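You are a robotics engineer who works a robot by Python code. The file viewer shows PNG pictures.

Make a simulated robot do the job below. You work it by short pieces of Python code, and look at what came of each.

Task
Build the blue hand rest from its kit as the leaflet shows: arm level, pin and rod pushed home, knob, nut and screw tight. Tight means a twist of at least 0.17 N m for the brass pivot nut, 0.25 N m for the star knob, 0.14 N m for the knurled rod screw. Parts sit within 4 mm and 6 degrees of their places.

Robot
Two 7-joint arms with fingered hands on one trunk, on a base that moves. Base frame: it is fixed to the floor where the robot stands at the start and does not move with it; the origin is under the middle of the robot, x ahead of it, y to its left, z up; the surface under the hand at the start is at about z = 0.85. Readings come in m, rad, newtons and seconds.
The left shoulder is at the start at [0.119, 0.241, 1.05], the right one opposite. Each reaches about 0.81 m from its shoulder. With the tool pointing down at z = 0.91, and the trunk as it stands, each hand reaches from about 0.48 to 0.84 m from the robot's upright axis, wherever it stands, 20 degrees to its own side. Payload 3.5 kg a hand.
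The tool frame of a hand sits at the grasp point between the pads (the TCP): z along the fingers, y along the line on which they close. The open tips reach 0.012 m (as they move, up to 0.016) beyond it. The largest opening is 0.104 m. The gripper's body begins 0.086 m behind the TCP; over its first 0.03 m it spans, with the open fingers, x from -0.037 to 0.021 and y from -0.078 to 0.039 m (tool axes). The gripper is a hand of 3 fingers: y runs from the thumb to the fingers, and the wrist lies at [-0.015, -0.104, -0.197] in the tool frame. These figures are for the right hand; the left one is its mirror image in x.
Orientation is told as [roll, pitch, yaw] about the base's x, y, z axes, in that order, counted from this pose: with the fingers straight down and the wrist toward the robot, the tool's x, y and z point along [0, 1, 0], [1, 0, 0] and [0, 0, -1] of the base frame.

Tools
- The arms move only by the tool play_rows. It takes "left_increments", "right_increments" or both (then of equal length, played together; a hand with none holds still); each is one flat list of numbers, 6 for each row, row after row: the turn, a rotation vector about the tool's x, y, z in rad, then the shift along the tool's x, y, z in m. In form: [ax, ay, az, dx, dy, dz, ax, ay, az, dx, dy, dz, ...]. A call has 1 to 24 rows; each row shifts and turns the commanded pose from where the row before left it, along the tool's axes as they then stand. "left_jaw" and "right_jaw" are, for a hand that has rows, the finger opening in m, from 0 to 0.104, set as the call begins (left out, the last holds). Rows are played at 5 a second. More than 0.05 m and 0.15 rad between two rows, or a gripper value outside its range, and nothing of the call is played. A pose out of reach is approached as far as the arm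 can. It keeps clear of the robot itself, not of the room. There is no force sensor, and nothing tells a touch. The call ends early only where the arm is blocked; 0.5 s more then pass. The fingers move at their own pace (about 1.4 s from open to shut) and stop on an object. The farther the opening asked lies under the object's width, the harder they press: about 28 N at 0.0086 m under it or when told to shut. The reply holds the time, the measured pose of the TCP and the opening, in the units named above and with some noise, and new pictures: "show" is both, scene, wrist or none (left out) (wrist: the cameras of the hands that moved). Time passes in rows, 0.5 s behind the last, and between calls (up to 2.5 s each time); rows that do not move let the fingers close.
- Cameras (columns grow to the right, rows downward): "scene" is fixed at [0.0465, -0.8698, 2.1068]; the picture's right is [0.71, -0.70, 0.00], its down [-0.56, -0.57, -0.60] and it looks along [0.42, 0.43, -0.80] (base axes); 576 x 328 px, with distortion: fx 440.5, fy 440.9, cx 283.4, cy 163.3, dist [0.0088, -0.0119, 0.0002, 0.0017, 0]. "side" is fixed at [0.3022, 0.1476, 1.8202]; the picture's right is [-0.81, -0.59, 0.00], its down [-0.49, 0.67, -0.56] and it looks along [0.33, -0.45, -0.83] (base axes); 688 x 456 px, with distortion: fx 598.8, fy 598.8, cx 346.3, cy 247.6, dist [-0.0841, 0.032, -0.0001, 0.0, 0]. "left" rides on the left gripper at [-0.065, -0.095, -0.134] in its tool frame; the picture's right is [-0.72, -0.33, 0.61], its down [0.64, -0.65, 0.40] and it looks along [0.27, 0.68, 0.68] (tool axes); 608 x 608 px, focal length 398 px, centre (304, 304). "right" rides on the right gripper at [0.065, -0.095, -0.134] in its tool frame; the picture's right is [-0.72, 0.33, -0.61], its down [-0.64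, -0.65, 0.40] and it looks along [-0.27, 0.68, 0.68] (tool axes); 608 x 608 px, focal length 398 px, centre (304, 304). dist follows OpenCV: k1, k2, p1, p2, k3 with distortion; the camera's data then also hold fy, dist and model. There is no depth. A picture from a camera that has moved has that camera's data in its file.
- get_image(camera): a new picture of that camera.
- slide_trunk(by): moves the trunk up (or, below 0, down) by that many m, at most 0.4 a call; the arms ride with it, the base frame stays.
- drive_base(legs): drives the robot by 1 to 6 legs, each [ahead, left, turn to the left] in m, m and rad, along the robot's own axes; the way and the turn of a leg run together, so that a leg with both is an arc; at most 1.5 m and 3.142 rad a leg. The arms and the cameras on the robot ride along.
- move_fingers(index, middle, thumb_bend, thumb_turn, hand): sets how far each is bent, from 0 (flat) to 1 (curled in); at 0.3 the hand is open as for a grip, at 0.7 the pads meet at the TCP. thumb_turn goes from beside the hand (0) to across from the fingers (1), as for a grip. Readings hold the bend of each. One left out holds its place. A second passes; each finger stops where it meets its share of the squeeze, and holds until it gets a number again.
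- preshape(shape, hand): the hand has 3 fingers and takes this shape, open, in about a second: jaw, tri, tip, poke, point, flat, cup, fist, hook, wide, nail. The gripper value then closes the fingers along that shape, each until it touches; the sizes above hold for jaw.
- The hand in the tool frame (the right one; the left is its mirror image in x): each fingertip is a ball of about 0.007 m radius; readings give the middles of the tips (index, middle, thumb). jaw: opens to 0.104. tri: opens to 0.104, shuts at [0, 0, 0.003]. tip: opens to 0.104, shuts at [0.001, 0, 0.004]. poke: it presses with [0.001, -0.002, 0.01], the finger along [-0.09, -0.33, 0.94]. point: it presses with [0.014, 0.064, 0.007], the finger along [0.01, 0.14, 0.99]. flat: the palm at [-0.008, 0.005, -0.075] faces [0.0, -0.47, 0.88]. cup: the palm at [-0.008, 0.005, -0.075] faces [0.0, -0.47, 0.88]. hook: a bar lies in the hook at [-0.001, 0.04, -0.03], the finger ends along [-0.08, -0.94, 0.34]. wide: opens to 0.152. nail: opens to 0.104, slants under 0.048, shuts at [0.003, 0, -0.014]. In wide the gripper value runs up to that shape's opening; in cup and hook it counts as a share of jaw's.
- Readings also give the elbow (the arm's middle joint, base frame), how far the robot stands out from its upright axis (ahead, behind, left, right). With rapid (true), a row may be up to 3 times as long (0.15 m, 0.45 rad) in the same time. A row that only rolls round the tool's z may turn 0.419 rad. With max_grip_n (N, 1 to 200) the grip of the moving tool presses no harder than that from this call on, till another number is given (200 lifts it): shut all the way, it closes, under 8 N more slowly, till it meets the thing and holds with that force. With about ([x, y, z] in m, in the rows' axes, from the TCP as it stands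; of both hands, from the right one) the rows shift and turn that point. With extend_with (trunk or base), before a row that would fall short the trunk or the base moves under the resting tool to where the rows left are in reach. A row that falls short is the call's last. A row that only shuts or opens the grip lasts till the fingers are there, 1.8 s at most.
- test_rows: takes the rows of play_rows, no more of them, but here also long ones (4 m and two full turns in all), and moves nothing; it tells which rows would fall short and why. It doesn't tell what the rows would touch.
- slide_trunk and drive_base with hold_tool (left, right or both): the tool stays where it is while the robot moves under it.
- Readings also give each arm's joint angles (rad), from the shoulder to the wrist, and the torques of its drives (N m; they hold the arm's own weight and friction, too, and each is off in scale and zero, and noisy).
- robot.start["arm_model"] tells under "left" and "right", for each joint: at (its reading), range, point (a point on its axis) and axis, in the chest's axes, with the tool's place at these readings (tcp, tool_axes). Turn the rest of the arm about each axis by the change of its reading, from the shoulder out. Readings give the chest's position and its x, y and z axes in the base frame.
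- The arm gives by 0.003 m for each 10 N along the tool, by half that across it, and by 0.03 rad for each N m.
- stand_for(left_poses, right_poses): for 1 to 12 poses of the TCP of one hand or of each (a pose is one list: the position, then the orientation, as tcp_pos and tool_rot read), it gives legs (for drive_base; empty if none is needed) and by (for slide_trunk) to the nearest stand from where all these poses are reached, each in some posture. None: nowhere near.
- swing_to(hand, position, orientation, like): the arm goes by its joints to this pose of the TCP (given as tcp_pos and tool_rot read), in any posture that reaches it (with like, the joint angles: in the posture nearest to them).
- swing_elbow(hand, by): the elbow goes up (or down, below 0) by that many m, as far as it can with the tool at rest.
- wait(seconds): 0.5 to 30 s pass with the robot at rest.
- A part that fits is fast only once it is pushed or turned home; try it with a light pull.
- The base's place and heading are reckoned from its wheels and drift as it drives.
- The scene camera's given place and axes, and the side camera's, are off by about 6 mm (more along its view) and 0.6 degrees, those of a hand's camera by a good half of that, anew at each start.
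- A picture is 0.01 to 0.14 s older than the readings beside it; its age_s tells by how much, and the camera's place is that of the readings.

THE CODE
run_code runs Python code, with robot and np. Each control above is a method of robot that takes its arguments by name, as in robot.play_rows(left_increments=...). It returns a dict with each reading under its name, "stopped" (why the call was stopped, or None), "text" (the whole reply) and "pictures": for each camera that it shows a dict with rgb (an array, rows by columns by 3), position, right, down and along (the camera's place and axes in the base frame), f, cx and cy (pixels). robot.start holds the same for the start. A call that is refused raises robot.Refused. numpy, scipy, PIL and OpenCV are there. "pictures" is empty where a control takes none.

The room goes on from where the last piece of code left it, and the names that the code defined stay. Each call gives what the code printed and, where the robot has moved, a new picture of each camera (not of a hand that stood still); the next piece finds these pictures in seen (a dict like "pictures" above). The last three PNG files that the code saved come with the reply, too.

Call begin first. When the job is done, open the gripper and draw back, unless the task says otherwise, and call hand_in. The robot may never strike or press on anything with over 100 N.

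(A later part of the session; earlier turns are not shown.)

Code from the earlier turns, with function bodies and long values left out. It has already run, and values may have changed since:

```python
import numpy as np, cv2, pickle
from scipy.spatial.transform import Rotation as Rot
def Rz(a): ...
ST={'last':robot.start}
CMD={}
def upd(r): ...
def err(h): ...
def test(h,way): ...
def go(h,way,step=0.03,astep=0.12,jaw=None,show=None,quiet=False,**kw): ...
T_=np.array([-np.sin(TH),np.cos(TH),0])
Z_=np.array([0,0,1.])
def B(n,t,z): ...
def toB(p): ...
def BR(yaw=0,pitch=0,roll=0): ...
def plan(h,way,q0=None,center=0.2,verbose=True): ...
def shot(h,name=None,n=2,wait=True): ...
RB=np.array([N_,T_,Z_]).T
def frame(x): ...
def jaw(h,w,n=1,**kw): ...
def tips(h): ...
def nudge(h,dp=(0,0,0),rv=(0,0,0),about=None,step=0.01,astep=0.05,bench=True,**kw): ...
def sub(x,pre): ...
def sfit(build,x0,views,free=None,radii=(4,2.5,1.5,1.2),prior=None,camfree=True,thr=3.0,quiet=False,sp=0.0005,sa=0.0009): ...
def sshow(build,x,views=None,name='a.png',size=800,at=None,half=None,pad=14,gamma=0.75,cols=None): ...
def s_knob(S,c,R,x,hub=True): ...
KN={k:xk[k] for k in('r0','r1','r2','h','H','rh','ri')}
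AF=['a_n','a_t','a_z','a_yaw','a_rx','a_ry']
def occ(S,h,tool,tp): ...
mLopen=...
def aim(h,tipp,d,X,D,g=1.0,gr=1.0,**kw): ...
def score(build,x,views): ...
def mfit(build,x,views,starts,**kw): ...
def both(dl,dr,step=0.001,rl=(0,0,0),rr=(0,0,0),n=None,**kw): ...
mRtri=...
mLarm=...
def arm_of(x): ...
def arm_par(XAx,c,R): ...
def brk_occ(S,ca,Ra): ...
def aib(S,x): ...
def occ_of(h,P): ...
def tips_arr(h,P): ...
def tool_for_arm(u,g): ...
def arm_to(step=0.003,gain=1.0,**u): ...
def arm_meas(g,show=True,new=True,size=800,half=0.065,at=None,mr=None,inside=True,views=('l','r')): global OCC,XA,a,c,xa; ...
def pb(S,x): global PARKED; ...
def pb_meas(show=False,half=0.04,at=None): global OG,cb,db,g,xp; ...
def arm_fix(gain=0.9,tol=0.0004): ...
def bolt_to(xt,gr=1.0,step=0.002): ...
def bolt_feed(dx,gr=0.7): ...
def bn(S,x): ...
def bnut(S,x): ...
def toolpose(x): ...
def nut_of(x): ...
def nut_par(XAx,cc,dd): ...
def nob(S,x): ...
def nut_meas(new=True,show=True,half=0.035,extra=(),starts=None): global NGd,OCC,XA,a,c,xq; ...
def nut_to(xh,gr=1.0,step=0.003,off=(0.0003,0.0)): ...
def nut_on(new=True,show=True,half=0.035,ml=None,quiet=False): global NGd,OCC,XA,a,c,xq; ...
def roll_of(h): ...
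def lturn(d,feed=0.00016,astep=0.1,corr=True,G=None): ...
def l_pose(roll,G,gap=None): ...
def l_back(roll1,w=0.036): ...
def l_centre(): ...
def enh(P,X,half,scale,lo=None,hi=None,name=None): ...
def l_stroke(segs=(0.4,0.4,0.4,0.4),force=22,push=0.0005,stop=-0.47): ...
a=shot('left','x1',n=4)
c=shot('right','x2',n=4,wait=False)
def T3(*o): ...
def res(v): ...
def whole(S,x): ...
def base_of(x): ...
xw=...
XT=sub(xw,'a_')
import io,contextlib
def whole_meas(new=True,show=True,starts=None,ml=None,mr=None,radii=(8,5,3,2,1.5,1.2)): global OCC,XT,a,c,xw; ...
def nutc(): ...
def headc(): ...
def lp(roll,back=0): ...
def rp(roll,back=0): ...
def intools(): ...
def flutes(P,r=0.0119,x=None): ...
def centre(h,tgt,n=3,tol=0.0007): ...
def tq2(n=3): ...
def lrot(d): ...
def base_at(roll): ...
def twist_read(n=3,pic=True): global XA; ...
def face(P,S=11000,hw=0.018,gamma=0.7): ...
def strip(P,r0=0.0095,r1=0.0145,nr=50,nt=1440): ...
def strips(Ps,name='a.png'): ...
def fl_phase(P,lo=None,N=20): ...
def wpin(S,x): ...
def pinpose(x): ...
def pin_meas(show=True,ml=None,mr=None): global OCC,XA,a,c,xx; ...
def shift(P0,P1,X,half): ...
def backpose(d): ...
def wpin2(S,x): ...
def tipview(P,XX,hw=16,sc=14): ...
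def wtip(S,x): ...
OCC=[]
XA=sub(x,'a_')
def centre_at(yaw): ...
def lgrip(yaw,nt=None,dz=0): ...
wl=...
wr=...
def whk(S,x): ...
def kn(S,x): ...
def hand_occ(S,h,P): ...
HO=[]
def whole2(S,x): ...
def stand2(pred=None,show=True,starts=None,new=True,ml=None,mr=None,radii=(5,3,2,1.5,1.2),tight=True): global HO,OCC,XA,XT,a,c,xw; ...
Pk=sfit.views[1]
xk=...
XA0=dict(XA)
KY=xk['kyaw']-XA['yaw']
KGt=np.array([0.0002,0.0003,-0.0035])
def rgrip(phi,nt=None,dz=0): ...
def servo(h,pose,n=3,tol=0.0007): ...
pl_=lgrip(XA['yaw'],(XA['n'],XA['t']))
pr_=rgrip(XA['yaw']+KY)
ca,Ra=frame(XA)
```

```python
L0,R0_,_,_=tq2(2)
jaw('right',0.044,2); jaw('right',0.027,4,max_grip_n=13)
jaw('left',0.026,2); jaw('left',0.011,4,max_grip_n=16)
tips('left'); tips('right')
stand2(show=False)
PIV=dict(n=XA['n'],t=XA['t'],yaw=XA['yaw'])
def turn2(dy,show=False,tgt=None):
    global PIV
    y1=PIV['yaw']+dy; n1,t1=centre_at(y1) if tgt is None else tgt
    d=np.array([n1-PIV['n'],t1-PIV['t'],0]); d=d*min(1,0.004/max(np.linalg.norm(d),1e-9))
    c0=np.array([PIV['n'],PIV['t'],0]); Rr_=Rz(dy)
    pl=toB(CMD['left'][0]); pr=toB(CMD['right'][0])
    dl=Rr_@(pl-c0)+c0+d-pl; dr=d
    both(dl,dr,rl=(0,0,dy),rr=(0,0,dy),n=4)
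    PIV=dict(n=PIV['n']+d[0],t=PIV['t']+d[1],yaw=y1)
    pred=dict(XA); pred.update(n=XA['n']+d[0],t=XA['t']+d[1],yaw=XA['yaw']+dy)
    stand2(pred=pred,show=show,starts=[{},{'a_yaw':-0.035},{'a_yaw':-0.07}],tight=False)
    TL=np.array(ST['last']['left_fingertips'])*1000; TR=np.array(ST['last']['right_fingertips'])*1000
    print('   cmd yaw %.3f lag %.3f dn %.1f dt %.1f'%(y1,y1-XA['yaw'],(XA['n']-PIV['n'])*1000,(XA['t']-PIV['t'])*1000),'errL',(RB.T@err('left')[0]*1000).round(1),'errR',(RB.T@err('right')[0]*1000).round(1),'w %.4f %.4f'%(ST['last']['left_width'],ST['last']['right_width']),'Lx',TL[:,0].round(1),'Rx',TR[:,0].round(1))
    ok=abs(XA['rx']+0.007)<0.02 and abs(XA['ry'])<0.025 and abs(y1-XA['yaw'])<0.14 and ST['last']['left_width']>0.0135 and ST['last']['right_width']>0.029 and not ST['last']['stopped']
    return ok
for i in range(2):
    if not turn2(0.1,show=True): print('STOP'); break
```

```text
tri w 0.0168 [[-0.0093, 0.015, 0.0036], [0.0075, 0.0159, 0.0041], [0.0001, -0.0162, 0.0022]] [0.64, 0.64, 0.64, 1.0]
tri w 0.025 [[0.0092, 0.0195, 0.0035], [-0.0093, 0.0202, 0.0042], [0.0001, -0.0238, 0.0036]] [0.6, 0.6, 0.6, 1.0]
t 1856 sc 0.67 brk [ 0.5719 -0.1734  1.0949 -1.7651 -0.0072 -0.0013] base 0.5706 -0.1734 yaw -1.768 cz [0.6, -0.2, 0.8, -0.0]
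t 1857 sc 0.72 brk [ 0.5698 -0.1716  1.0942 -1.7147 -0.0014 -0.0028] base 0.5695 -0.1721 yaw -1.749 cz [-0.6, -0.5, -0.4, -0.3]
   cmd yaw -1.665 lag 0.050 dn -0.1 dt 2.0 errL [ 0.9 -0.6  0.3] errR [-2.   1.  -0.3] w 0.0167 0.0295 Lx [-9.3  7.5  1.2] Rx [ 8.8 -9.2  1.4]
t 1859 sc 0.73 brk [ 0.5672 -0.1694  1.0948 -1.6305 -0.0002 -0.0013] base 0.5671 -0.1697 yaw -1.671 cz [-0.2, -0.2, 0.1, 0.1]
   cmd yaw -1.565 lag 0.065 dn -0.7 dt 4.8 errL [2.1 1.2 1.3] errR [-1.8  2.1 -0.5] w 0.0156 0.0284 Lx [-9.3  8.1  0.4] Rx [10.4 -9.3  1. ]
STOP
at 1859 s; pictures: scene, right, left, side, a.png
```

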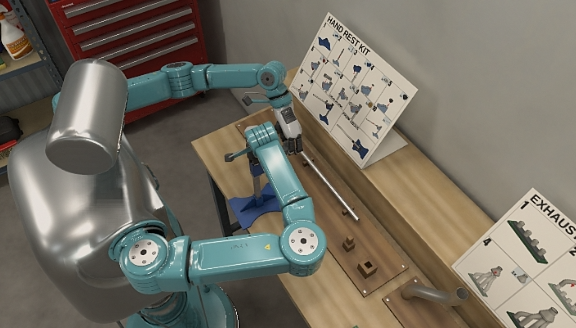

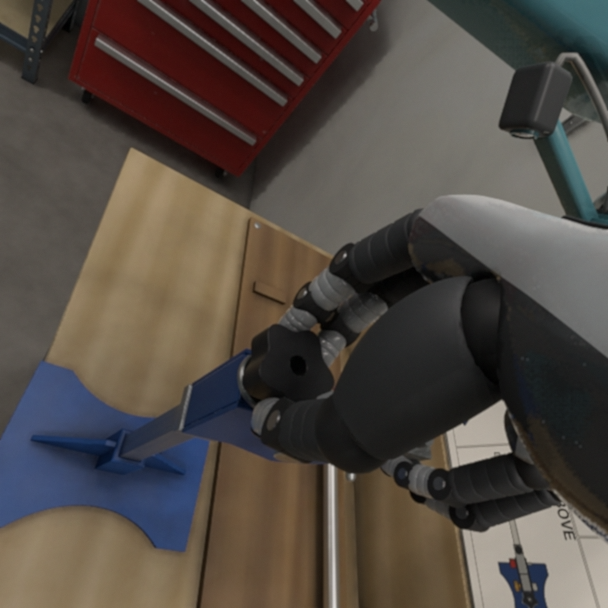

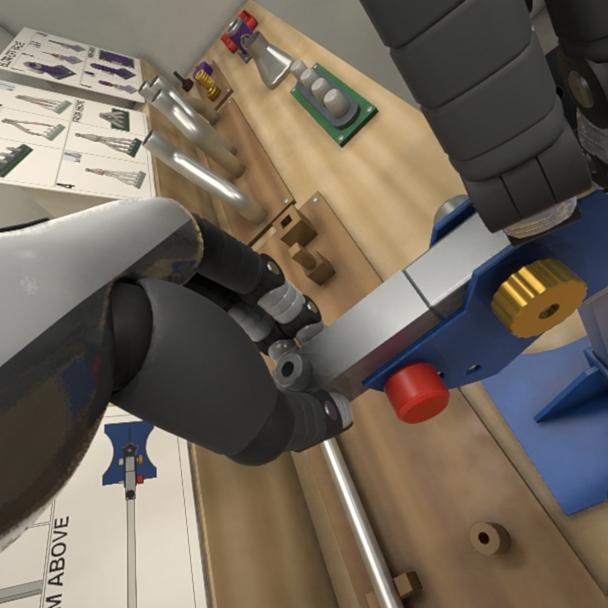

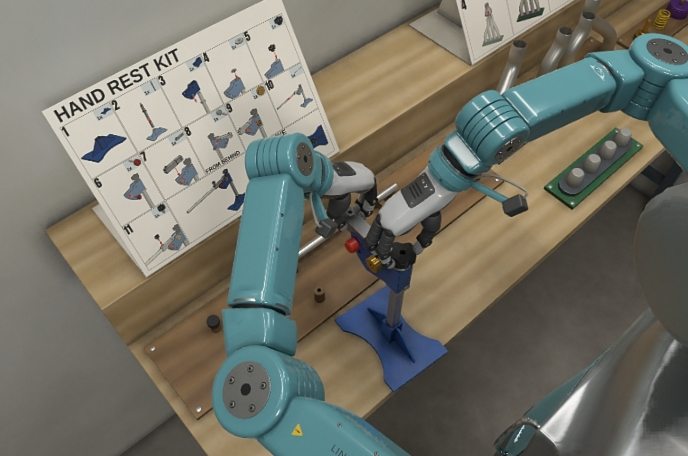

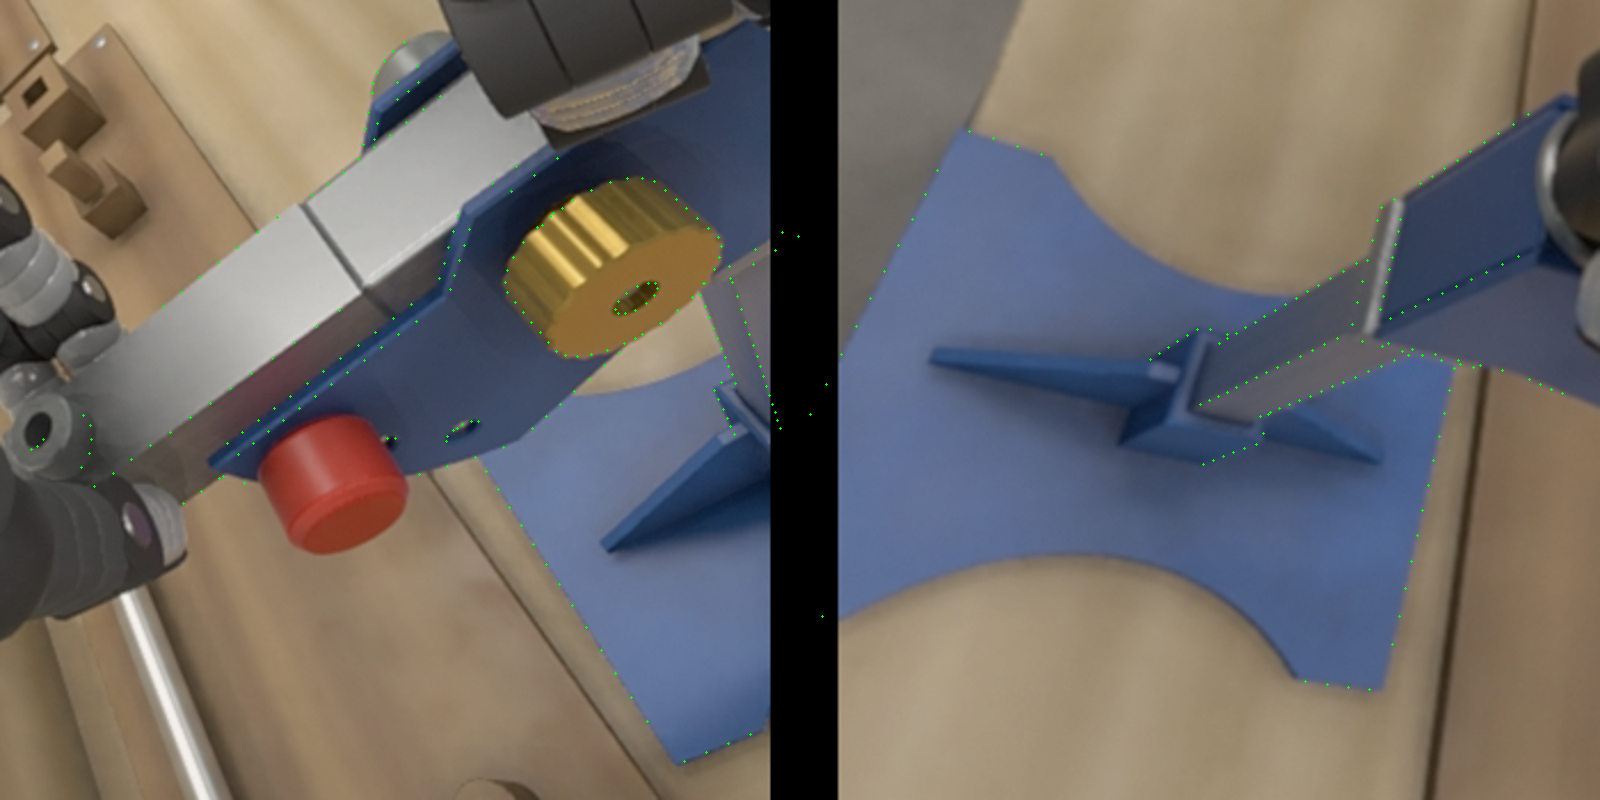

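```python
jaw('right',0.019,4,max_grip_n=14); tips('right')
def turn2(dy,show=False,tgt=None):
    global PIV
    y1=PIV['yaw']+dy; n1,t1=centre_at(y1-0.08) if tgt is None else tgt
    d=np.array([n1-PIV['n'],t1-PIV['t'],0]); d=d*min(1,0.004/max(np.linalg.norm(d),1e-9))
    c0=np.array([PIV['n'],PIV['t'],0]); Rr_=Rz(dy)
    pl=toB(CMD['left'][0]); pr=toB(CMD['right'][0])
    dl=Rr_@(pl-c0)+c0+d-pl; dr=d
    both(dl,dr,rl=(0,0,dy),rr=(0,0,dy),n=4); stp=ST['last']['stopped']
    PIV=dict(n=PIV['n']+d[0],t=PIV['t']+d[1],yaw=y1)
    pred=dict(XA); pred.update(n=XA['n']+d[0],t=XA['t']+d[1],yaw=XA['yaw']+dy)
    stand2(pred=pred,show=show,starts=[{},{'a_yaw':-0.03},{'a_yaw':0.03}],tight=False)
    TL=np.array(ST['last']['left_fingertips'])*1000; TR=np.array(ST['last']['right_fingertips'])*1000
    eL,eR=RB.T@err('left')[0]*1000,RB.T@err('right')[0]*1000
    print('   cmd yaw %.3f lag %.3f dn %.1f dt %.1f'%(y1,y1-XA['yaw'],(XA['n']-PIV['n'])*1000,(XA['t']-PIV['t'])*1000),'errL',eL.round(1),'errR',eR.round(1),'w %.4f %.4f'%(ST['last']['left_width'],ST['last']['right_width']),'Lx',TL[:,0].round(1),'Rx',TR[:,0].round(1),stp)
    ok=abs(XA['rx']+0.004)<0.02 and abs(XA['ry'])<0.025 and abs(y1-XA['yaw'])<0.14 and ST['last']['left_width']>0.0135 and ST['last']['right_width']>0.022 and not stp and np.abs(eL).max()<7 and np.abs(eR).max()<7
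    return ok
for i in range(4):
    if not turn2(0.1,show=True): print('STOP'); break
```

```text
tri w 0.0263 [[0.0104, 0.022, 0.0038], [-0.0092, 0.0187, 0.0036], [0.0015, -0.0187, 0.0015]] [0.58, 0.61, 0.6, 1.0]
t 1862 sc 0.67 brk [ 0.5639 -0.1697  1.0948 -1.543  -0.0057 -0.0031] base 0.5629 -0.1704 yaw -1.582 cz [-0.3, -0.4, -0.2, -0.2]
   cmd yaw -1.465 lag 0.078 dn -3.4 dt 4.6 errL [1.6 0.2 0.9] errR [-3.6  2.2 -1.7] w 0.0156 0.0265 Lx [-9.3  7.6  0.4] Rx [10.4 -9.2  1.5] None
t 1864 sc 0.74 brk [ 0.5591 -0.1708  1.0945 -1.4385 -0.0022 -0.0017] base 0.5588 -0.1712 yaw -1.483 cz [-0.2, -0.3, 0.0, -0.0]
   cmd yaw -1.365 lag 0.073 dn -5.2 dt 4.1 errL [1.  1.9 0.1] errR [-5.1  2.9  0.5] w 0.0171 0.0270 Lx [-7.5  9.4 -0.2] Rx [ 8.7 -8.4  0.8] None
t 1866 sc 0.74 brk [ 0.556  -0.1729  1.0943 -1.3353 -0.0025 -0.0034] base 0.5557 -0.1736 yaw -1.381 cz [-0.6, -0.7, -0.2, -0.3]
   cmd yaw -1.265 lag 0.070 dn -5.3 dt 2.6 errL [3.1 2.5 0.7] errR [-5.1  3.3 -0.1] w 0.0172 0.0272 Lx [-7.5  9.4 -0.2] Rx [ 8.7 -8.4  0.8] None
t 1867 sc 0.71 brk [ 0.5521 -0.1745  1.0945 -1.2377 -0.0022 -0.0008] base 0.5518 -0.1748 yaw -1.286 cz [-0.4, -0.6, -0.1, -0.3]
   cmd yaw -1.165 lag 0.073 dn -7.1 dt 1.6 errL [2.8 3.5 0.7] errR [-7.   1.9 -0.4] w 0.0169 0.0269 Lx [-7.5  9.4 -0.2] Rx [ 8.7 -8.4  0.8] None
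at 1867 s; pictures: scene, right, left, side, a.png
```

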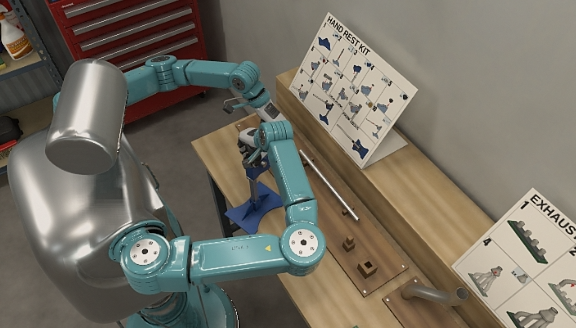

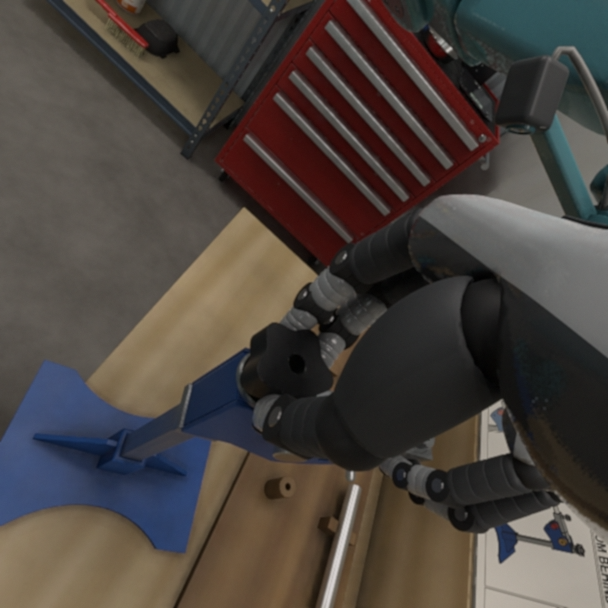

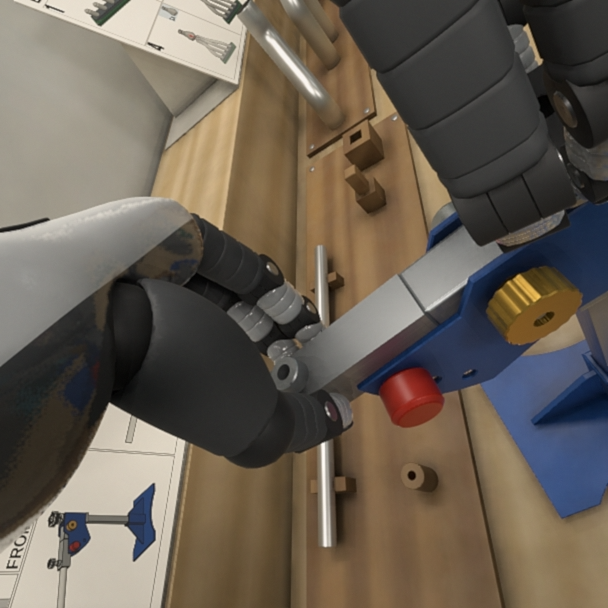

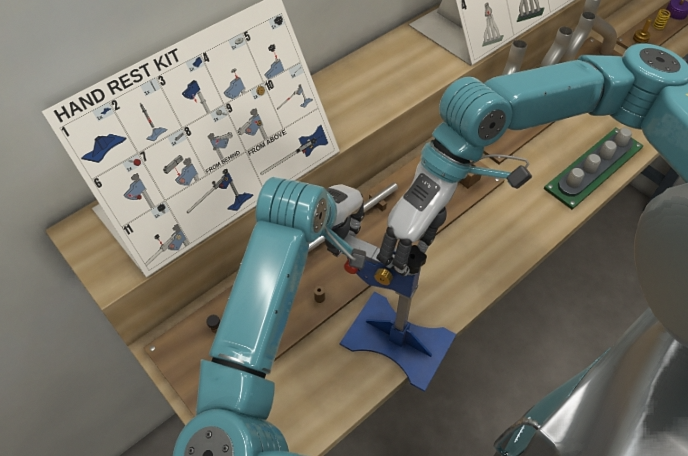

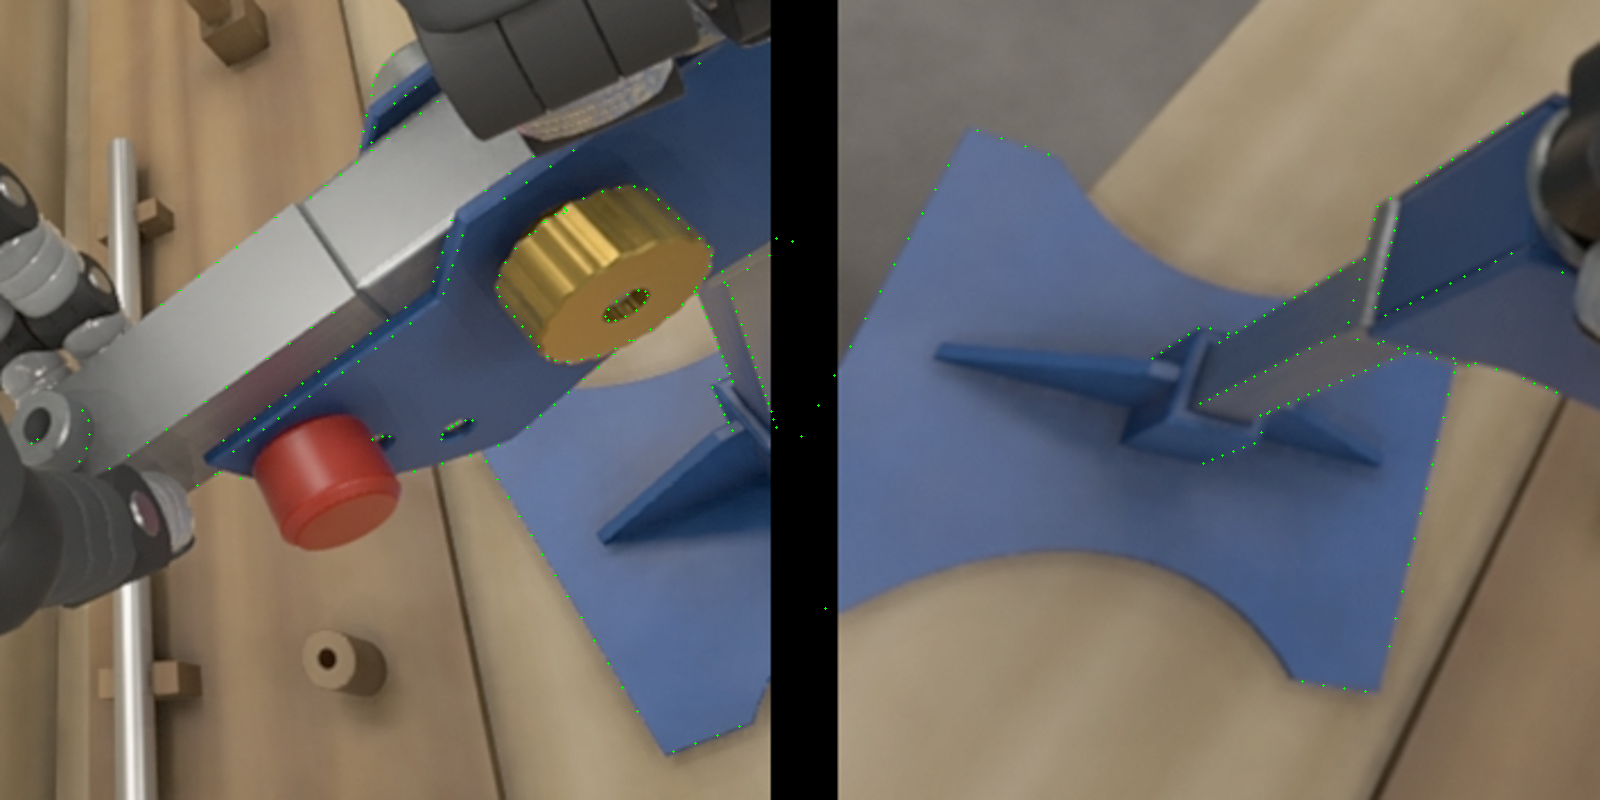

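```python
import inspect
ok=turn2(-0.04,show=True,tgt=(PIV['n']-0.004,PIV['t']+0.001))
print(ok)
print(np.round(ST['last']['right_joints'],2) if 'right_joints' in ST['last'] else list(ST['last'].keys()))
```

```text
t 1869 sc 0.69 brk [ 0.5512 -0.1756  1.0943 -1.2491  0.0018  0.0004] base 0.5515 -0.1754 yaw -1.282 cz [-0.6, -0.6, -0.7, -0.7]
   cmd yaw -1.205 lag 0.044 dn -4.2 dt -0.5 errL [3.1 4.3 0.4] errR [-4.1  0.8 -1.1] w 0.0172 0.0266 Lx [-7.5  9.4 -0.2] Rx [ 9.7 -8.4  0. ] None
True
['stopped', 'text', 'clock', 'left_tcp_pos', 'left_tool_rot', 'left_width', 'left_shape', 'left_bend', 'left_fingertips', 'left_joint angles', 'left_joint torques', 'left_elbow', 'right_tcp_pos', 'right_tool_rot', 'right_width', 'right_shape', 'right_bend', 'right_fingertips', 'right_joint angles', 'right_joint torques', 'right_elbow', 'trunk travel left (down, up)', 'robot x, y, heading', 'stands out', 'chest position', 'chest axes', 'pictures']
at 1869 s; pictures: scene, side, a.png
```

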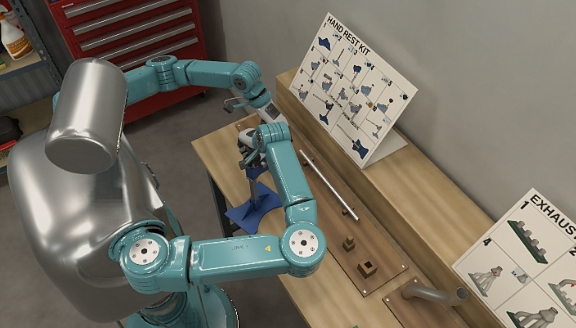

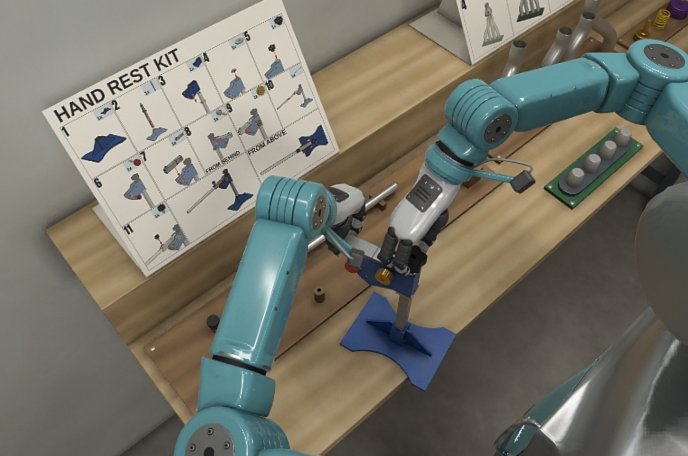

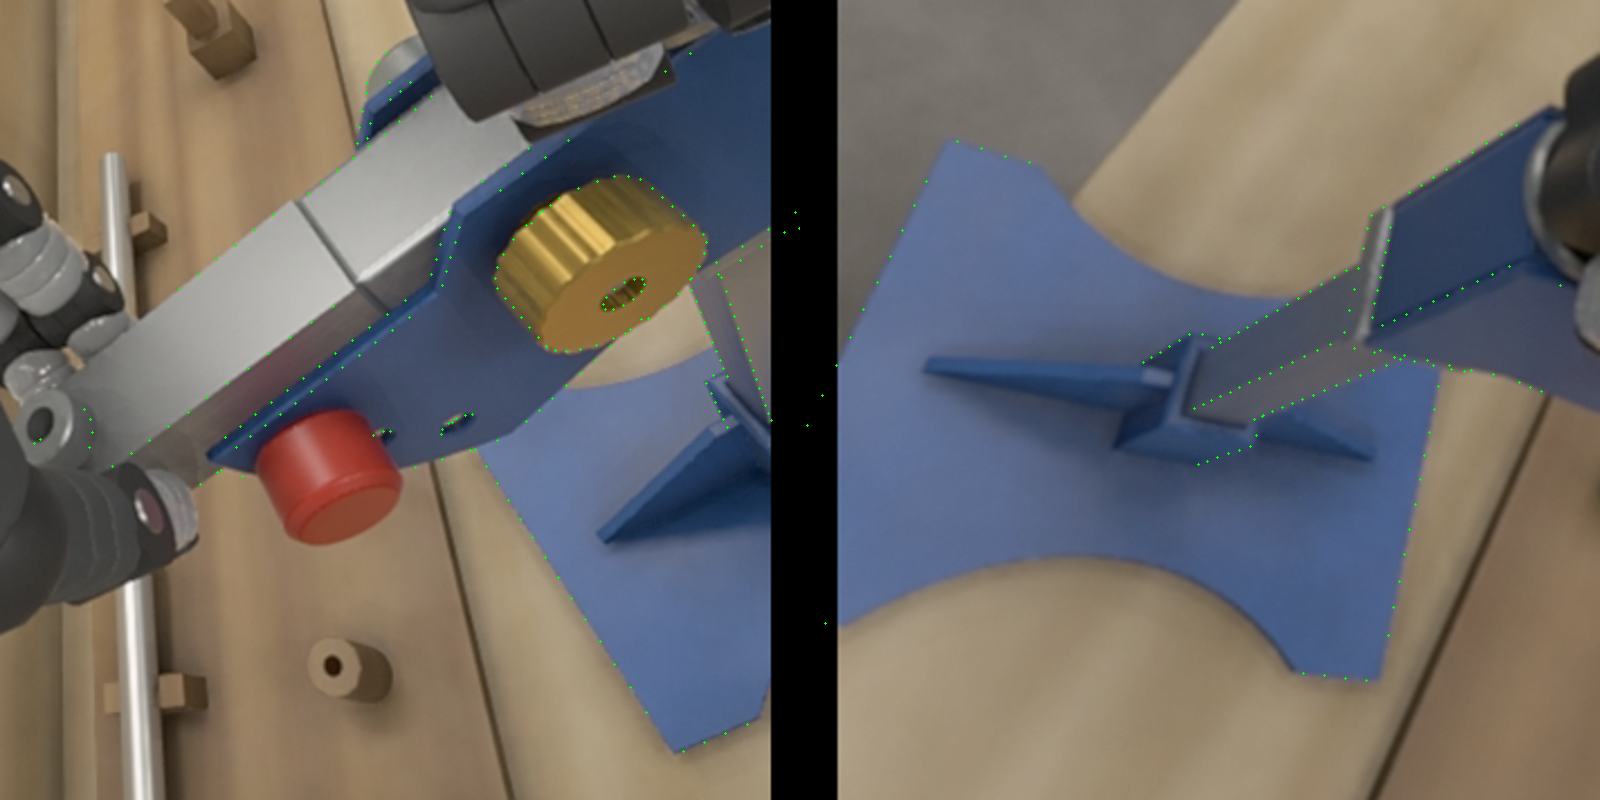

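```python
ok=turn2(-0.035,show=False,tgt=(PIV['n']-0.003,PIV['t']+0.0))
print(ok, np.round(ST['last']['right_joint angles'],2), np.round(ST['last']['left_joint angles'],2))
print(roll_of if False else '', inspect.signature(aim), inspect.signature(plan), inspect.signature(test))
print('right yaw', toB(CMD['right'][0]), Rot.from_matrix(RB.T@CMD['right'][1]@(RB.T@BR(0)).T).as_rotvec())
```

```text
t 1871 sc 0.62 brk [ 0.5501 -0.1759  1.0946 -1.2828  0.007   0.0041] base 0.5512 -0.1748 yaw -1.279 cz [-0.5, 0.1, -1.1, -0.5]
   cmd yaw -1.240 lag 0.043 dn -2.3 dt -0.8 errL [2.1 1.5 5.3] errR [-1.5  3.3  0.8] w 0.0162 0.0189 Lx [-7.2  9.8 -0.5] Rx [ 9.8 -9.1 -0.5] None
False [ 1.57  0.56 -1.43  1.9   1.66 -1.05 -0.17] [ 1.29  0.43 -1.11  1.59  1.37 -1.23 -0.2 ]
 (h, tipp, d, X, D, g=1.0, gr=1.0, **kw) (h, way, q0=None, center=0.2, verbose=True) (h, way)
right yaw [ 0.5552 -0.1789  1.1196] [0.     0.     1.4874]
at 1873 s; pictures: scene, right, left, side
```

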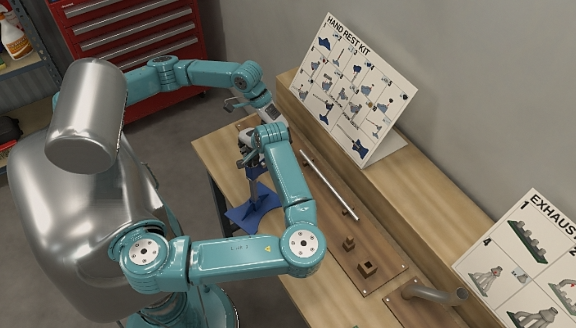

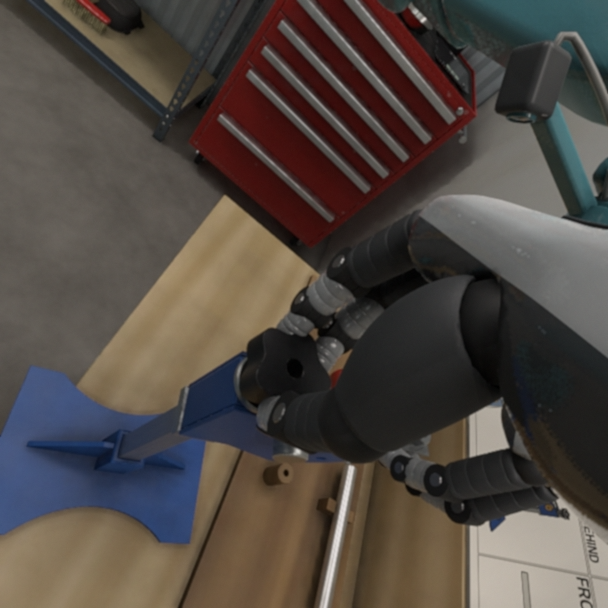

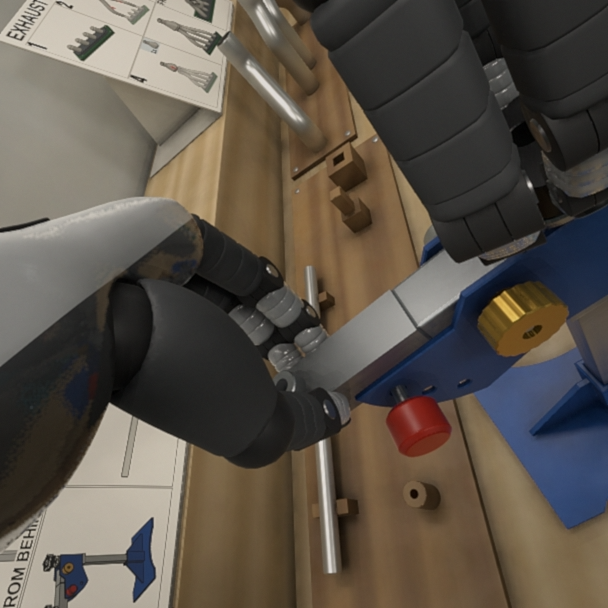

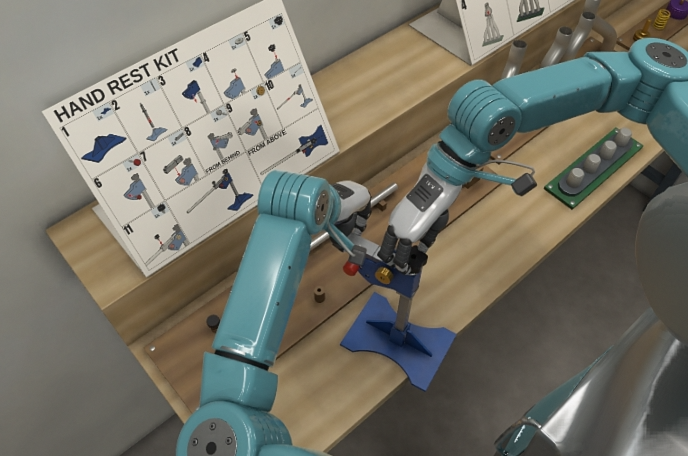

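```python
r=upd(robot.wait(seconds=0.5))
for h in ('left','right'):
    print(h, r[h+'_width'], np.round(np.array(r[h+'_fingertips'])*1000,1).tolist(), r[h+'_bend'], (RB.T@err(h)[0]*1000).round(1), err(h)[1].round(3))
L=robot.get_image(camera='left'); Rr=robot.get_image(camera='right')
print(type(L), L.keys() if hasattr(L,'keys') else '')
from PIL import Image
def getrgb(x,cam):
    return x['pictures'][cam]['rgb'] if 'pictures' in x else x['rgb']
li=Image.fromarray(getrgb(L,'left')).crop((250,200,608,500)).resize((1074,900),Image.LANCZOS); li.save('l.png')
ri=Image.fromarray(getrgb(Rr,'right')).crop((170,250,470,500)).resize((1080,900),Image.LANCZOS); ri.save('r.png')
```

```text
left 0.0169 [[-8.0, 14.4, 3.6], [9.5, 14.6, 3.7], [0.3, -13.0, 2.2]] [0.66, 0.65, 0.64, 1.0] [-1.9 -0.2  5.8] [-0.006  0.     0.002]
right 0.0202 [[9.8, 19.3, 3.9], [-10.0, 19.6, 4.3], [-1.3, -20.1, 3.6]] [0.6, 0.61, 0.62, 1.0] [-1.2  0.2  2. ] [ 0.004 -0.007 -0.004]
<class 'dict'> dict_keys(['stopped', 'text', 'taken', 'pictures'])
at 1875 s; pictures: scene, side, l.png, r.png
```

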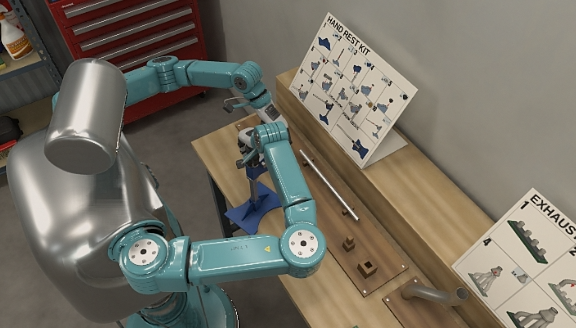

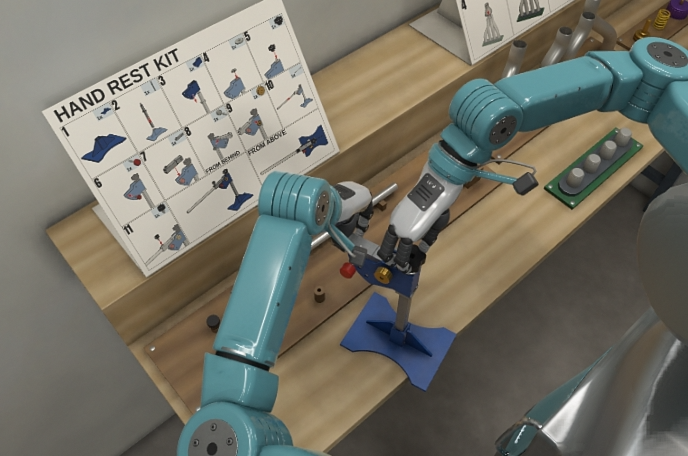

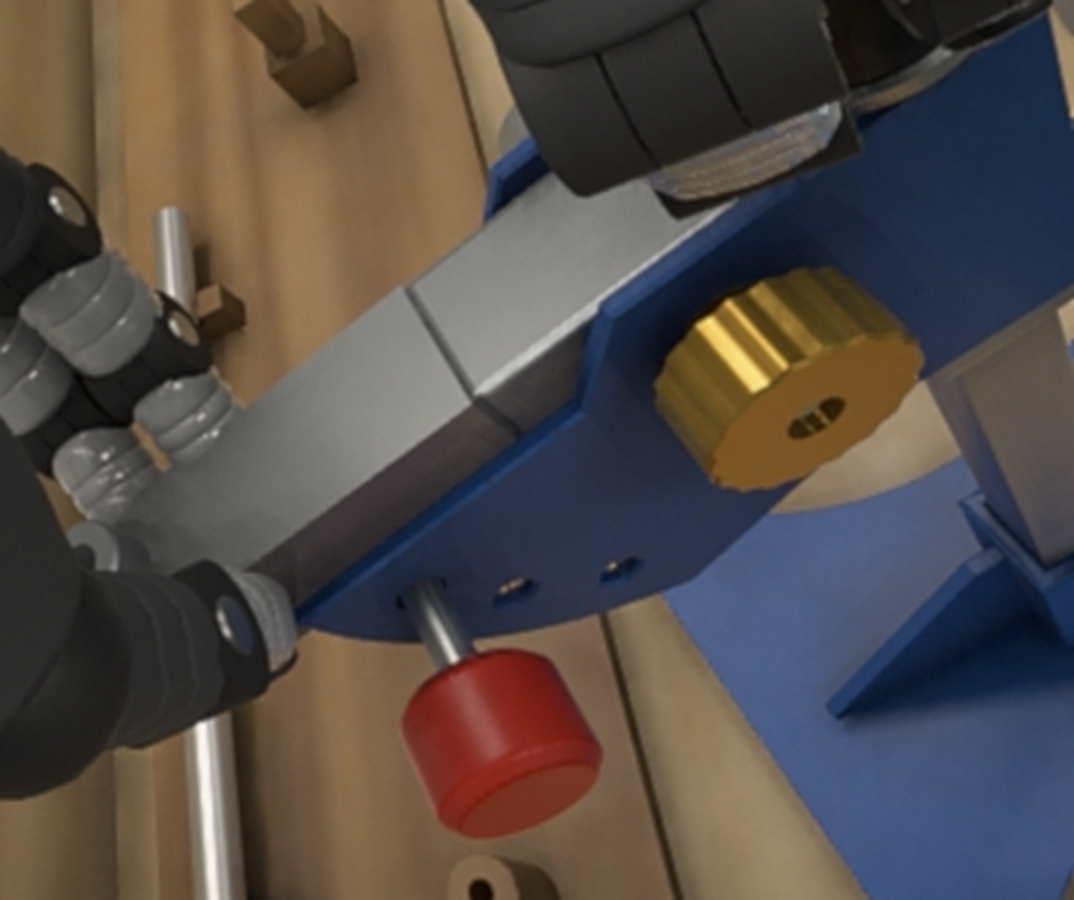

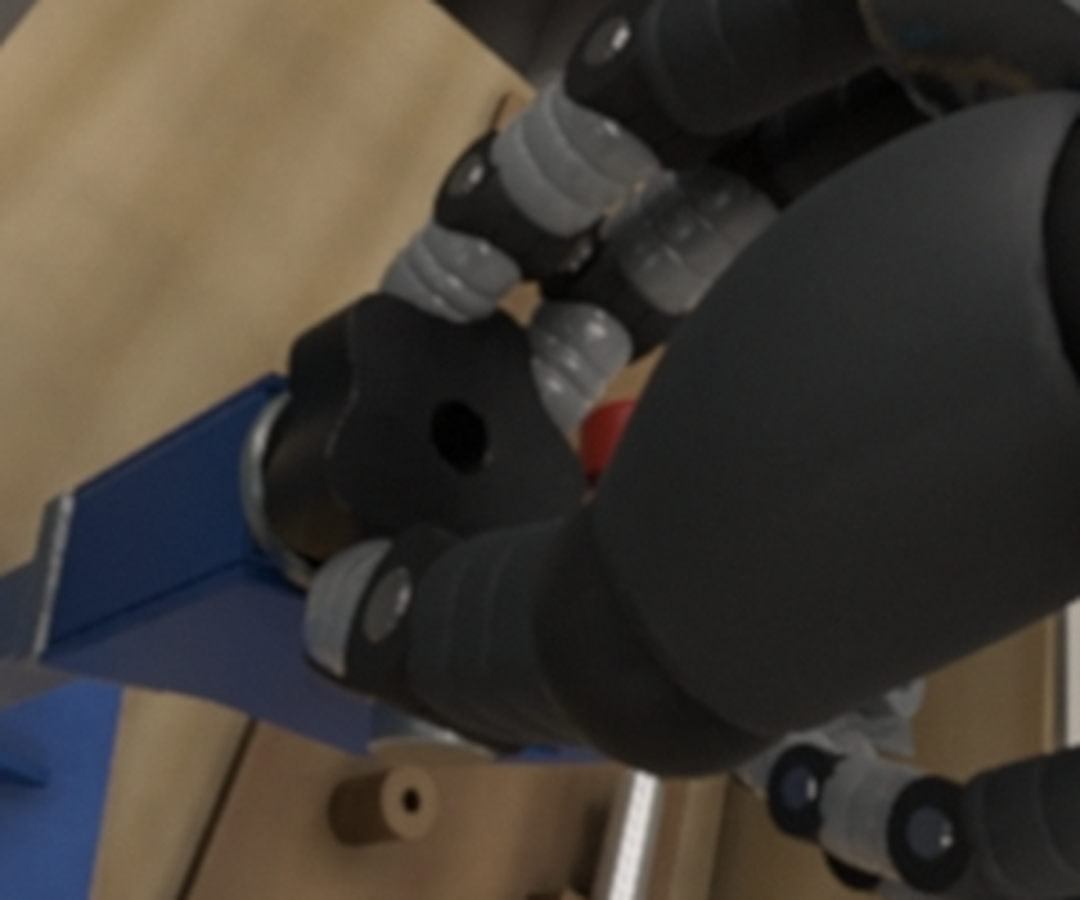

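```python
r=upd(robot.play_rows(left_increments=[0,0,0,0,0,-0.005]+[0.]*6,right_increments=[0,0,0,0,0,-0.002]+[0.]*6,left_jaw=0.05,right_jaw=0.058,show='wrist'))
CMD['left']=(CMD['left'][0]+CMD['left'][1]@np.array([0,0,-0.005]),CMD['left'][1])
CMD['right']=(CMD['right'][0]+CMD['right'][1]@np.array([0,0,-0.002]),CMD['right'][1])
for h in ('left','right'):
    print(h, r[h+'_width'], np.round(np.array(r[h+'_fingertips'])*1000,1).tolist(), r[h+'_bend'], (RB.T@err(h)[0]*1000).round(1), err(h)[1].round(3))
li=Image.fromarray(r['pictures']['left']['rgb']).crop((250,200,608,500)).resize((1074,900),Image.LANCZOS); li.save('l.png')
```

```text
left 0.0288 [[-8.6, 21.9, 4.8], [9.4, 22.0, 3.7], [0.9, -21.0, 3.1]] [0.59, 0.58, 0.59, 1.0] [-0.4  0.6 -0.7] [ 0.002  0.002 -0.001]
right 0.0564 [[8.6, 35.9, 5.8], [-9.3, 35.9, 4.6], [0.4, -36.6, 3.2]] [0.47, 0.48, 0.49, 1.0] [-2.6  0.4  0.5] [ 0.    -0.002 -0.005]
at 1876 s; pictures: scene, right, left, side, l.png
```

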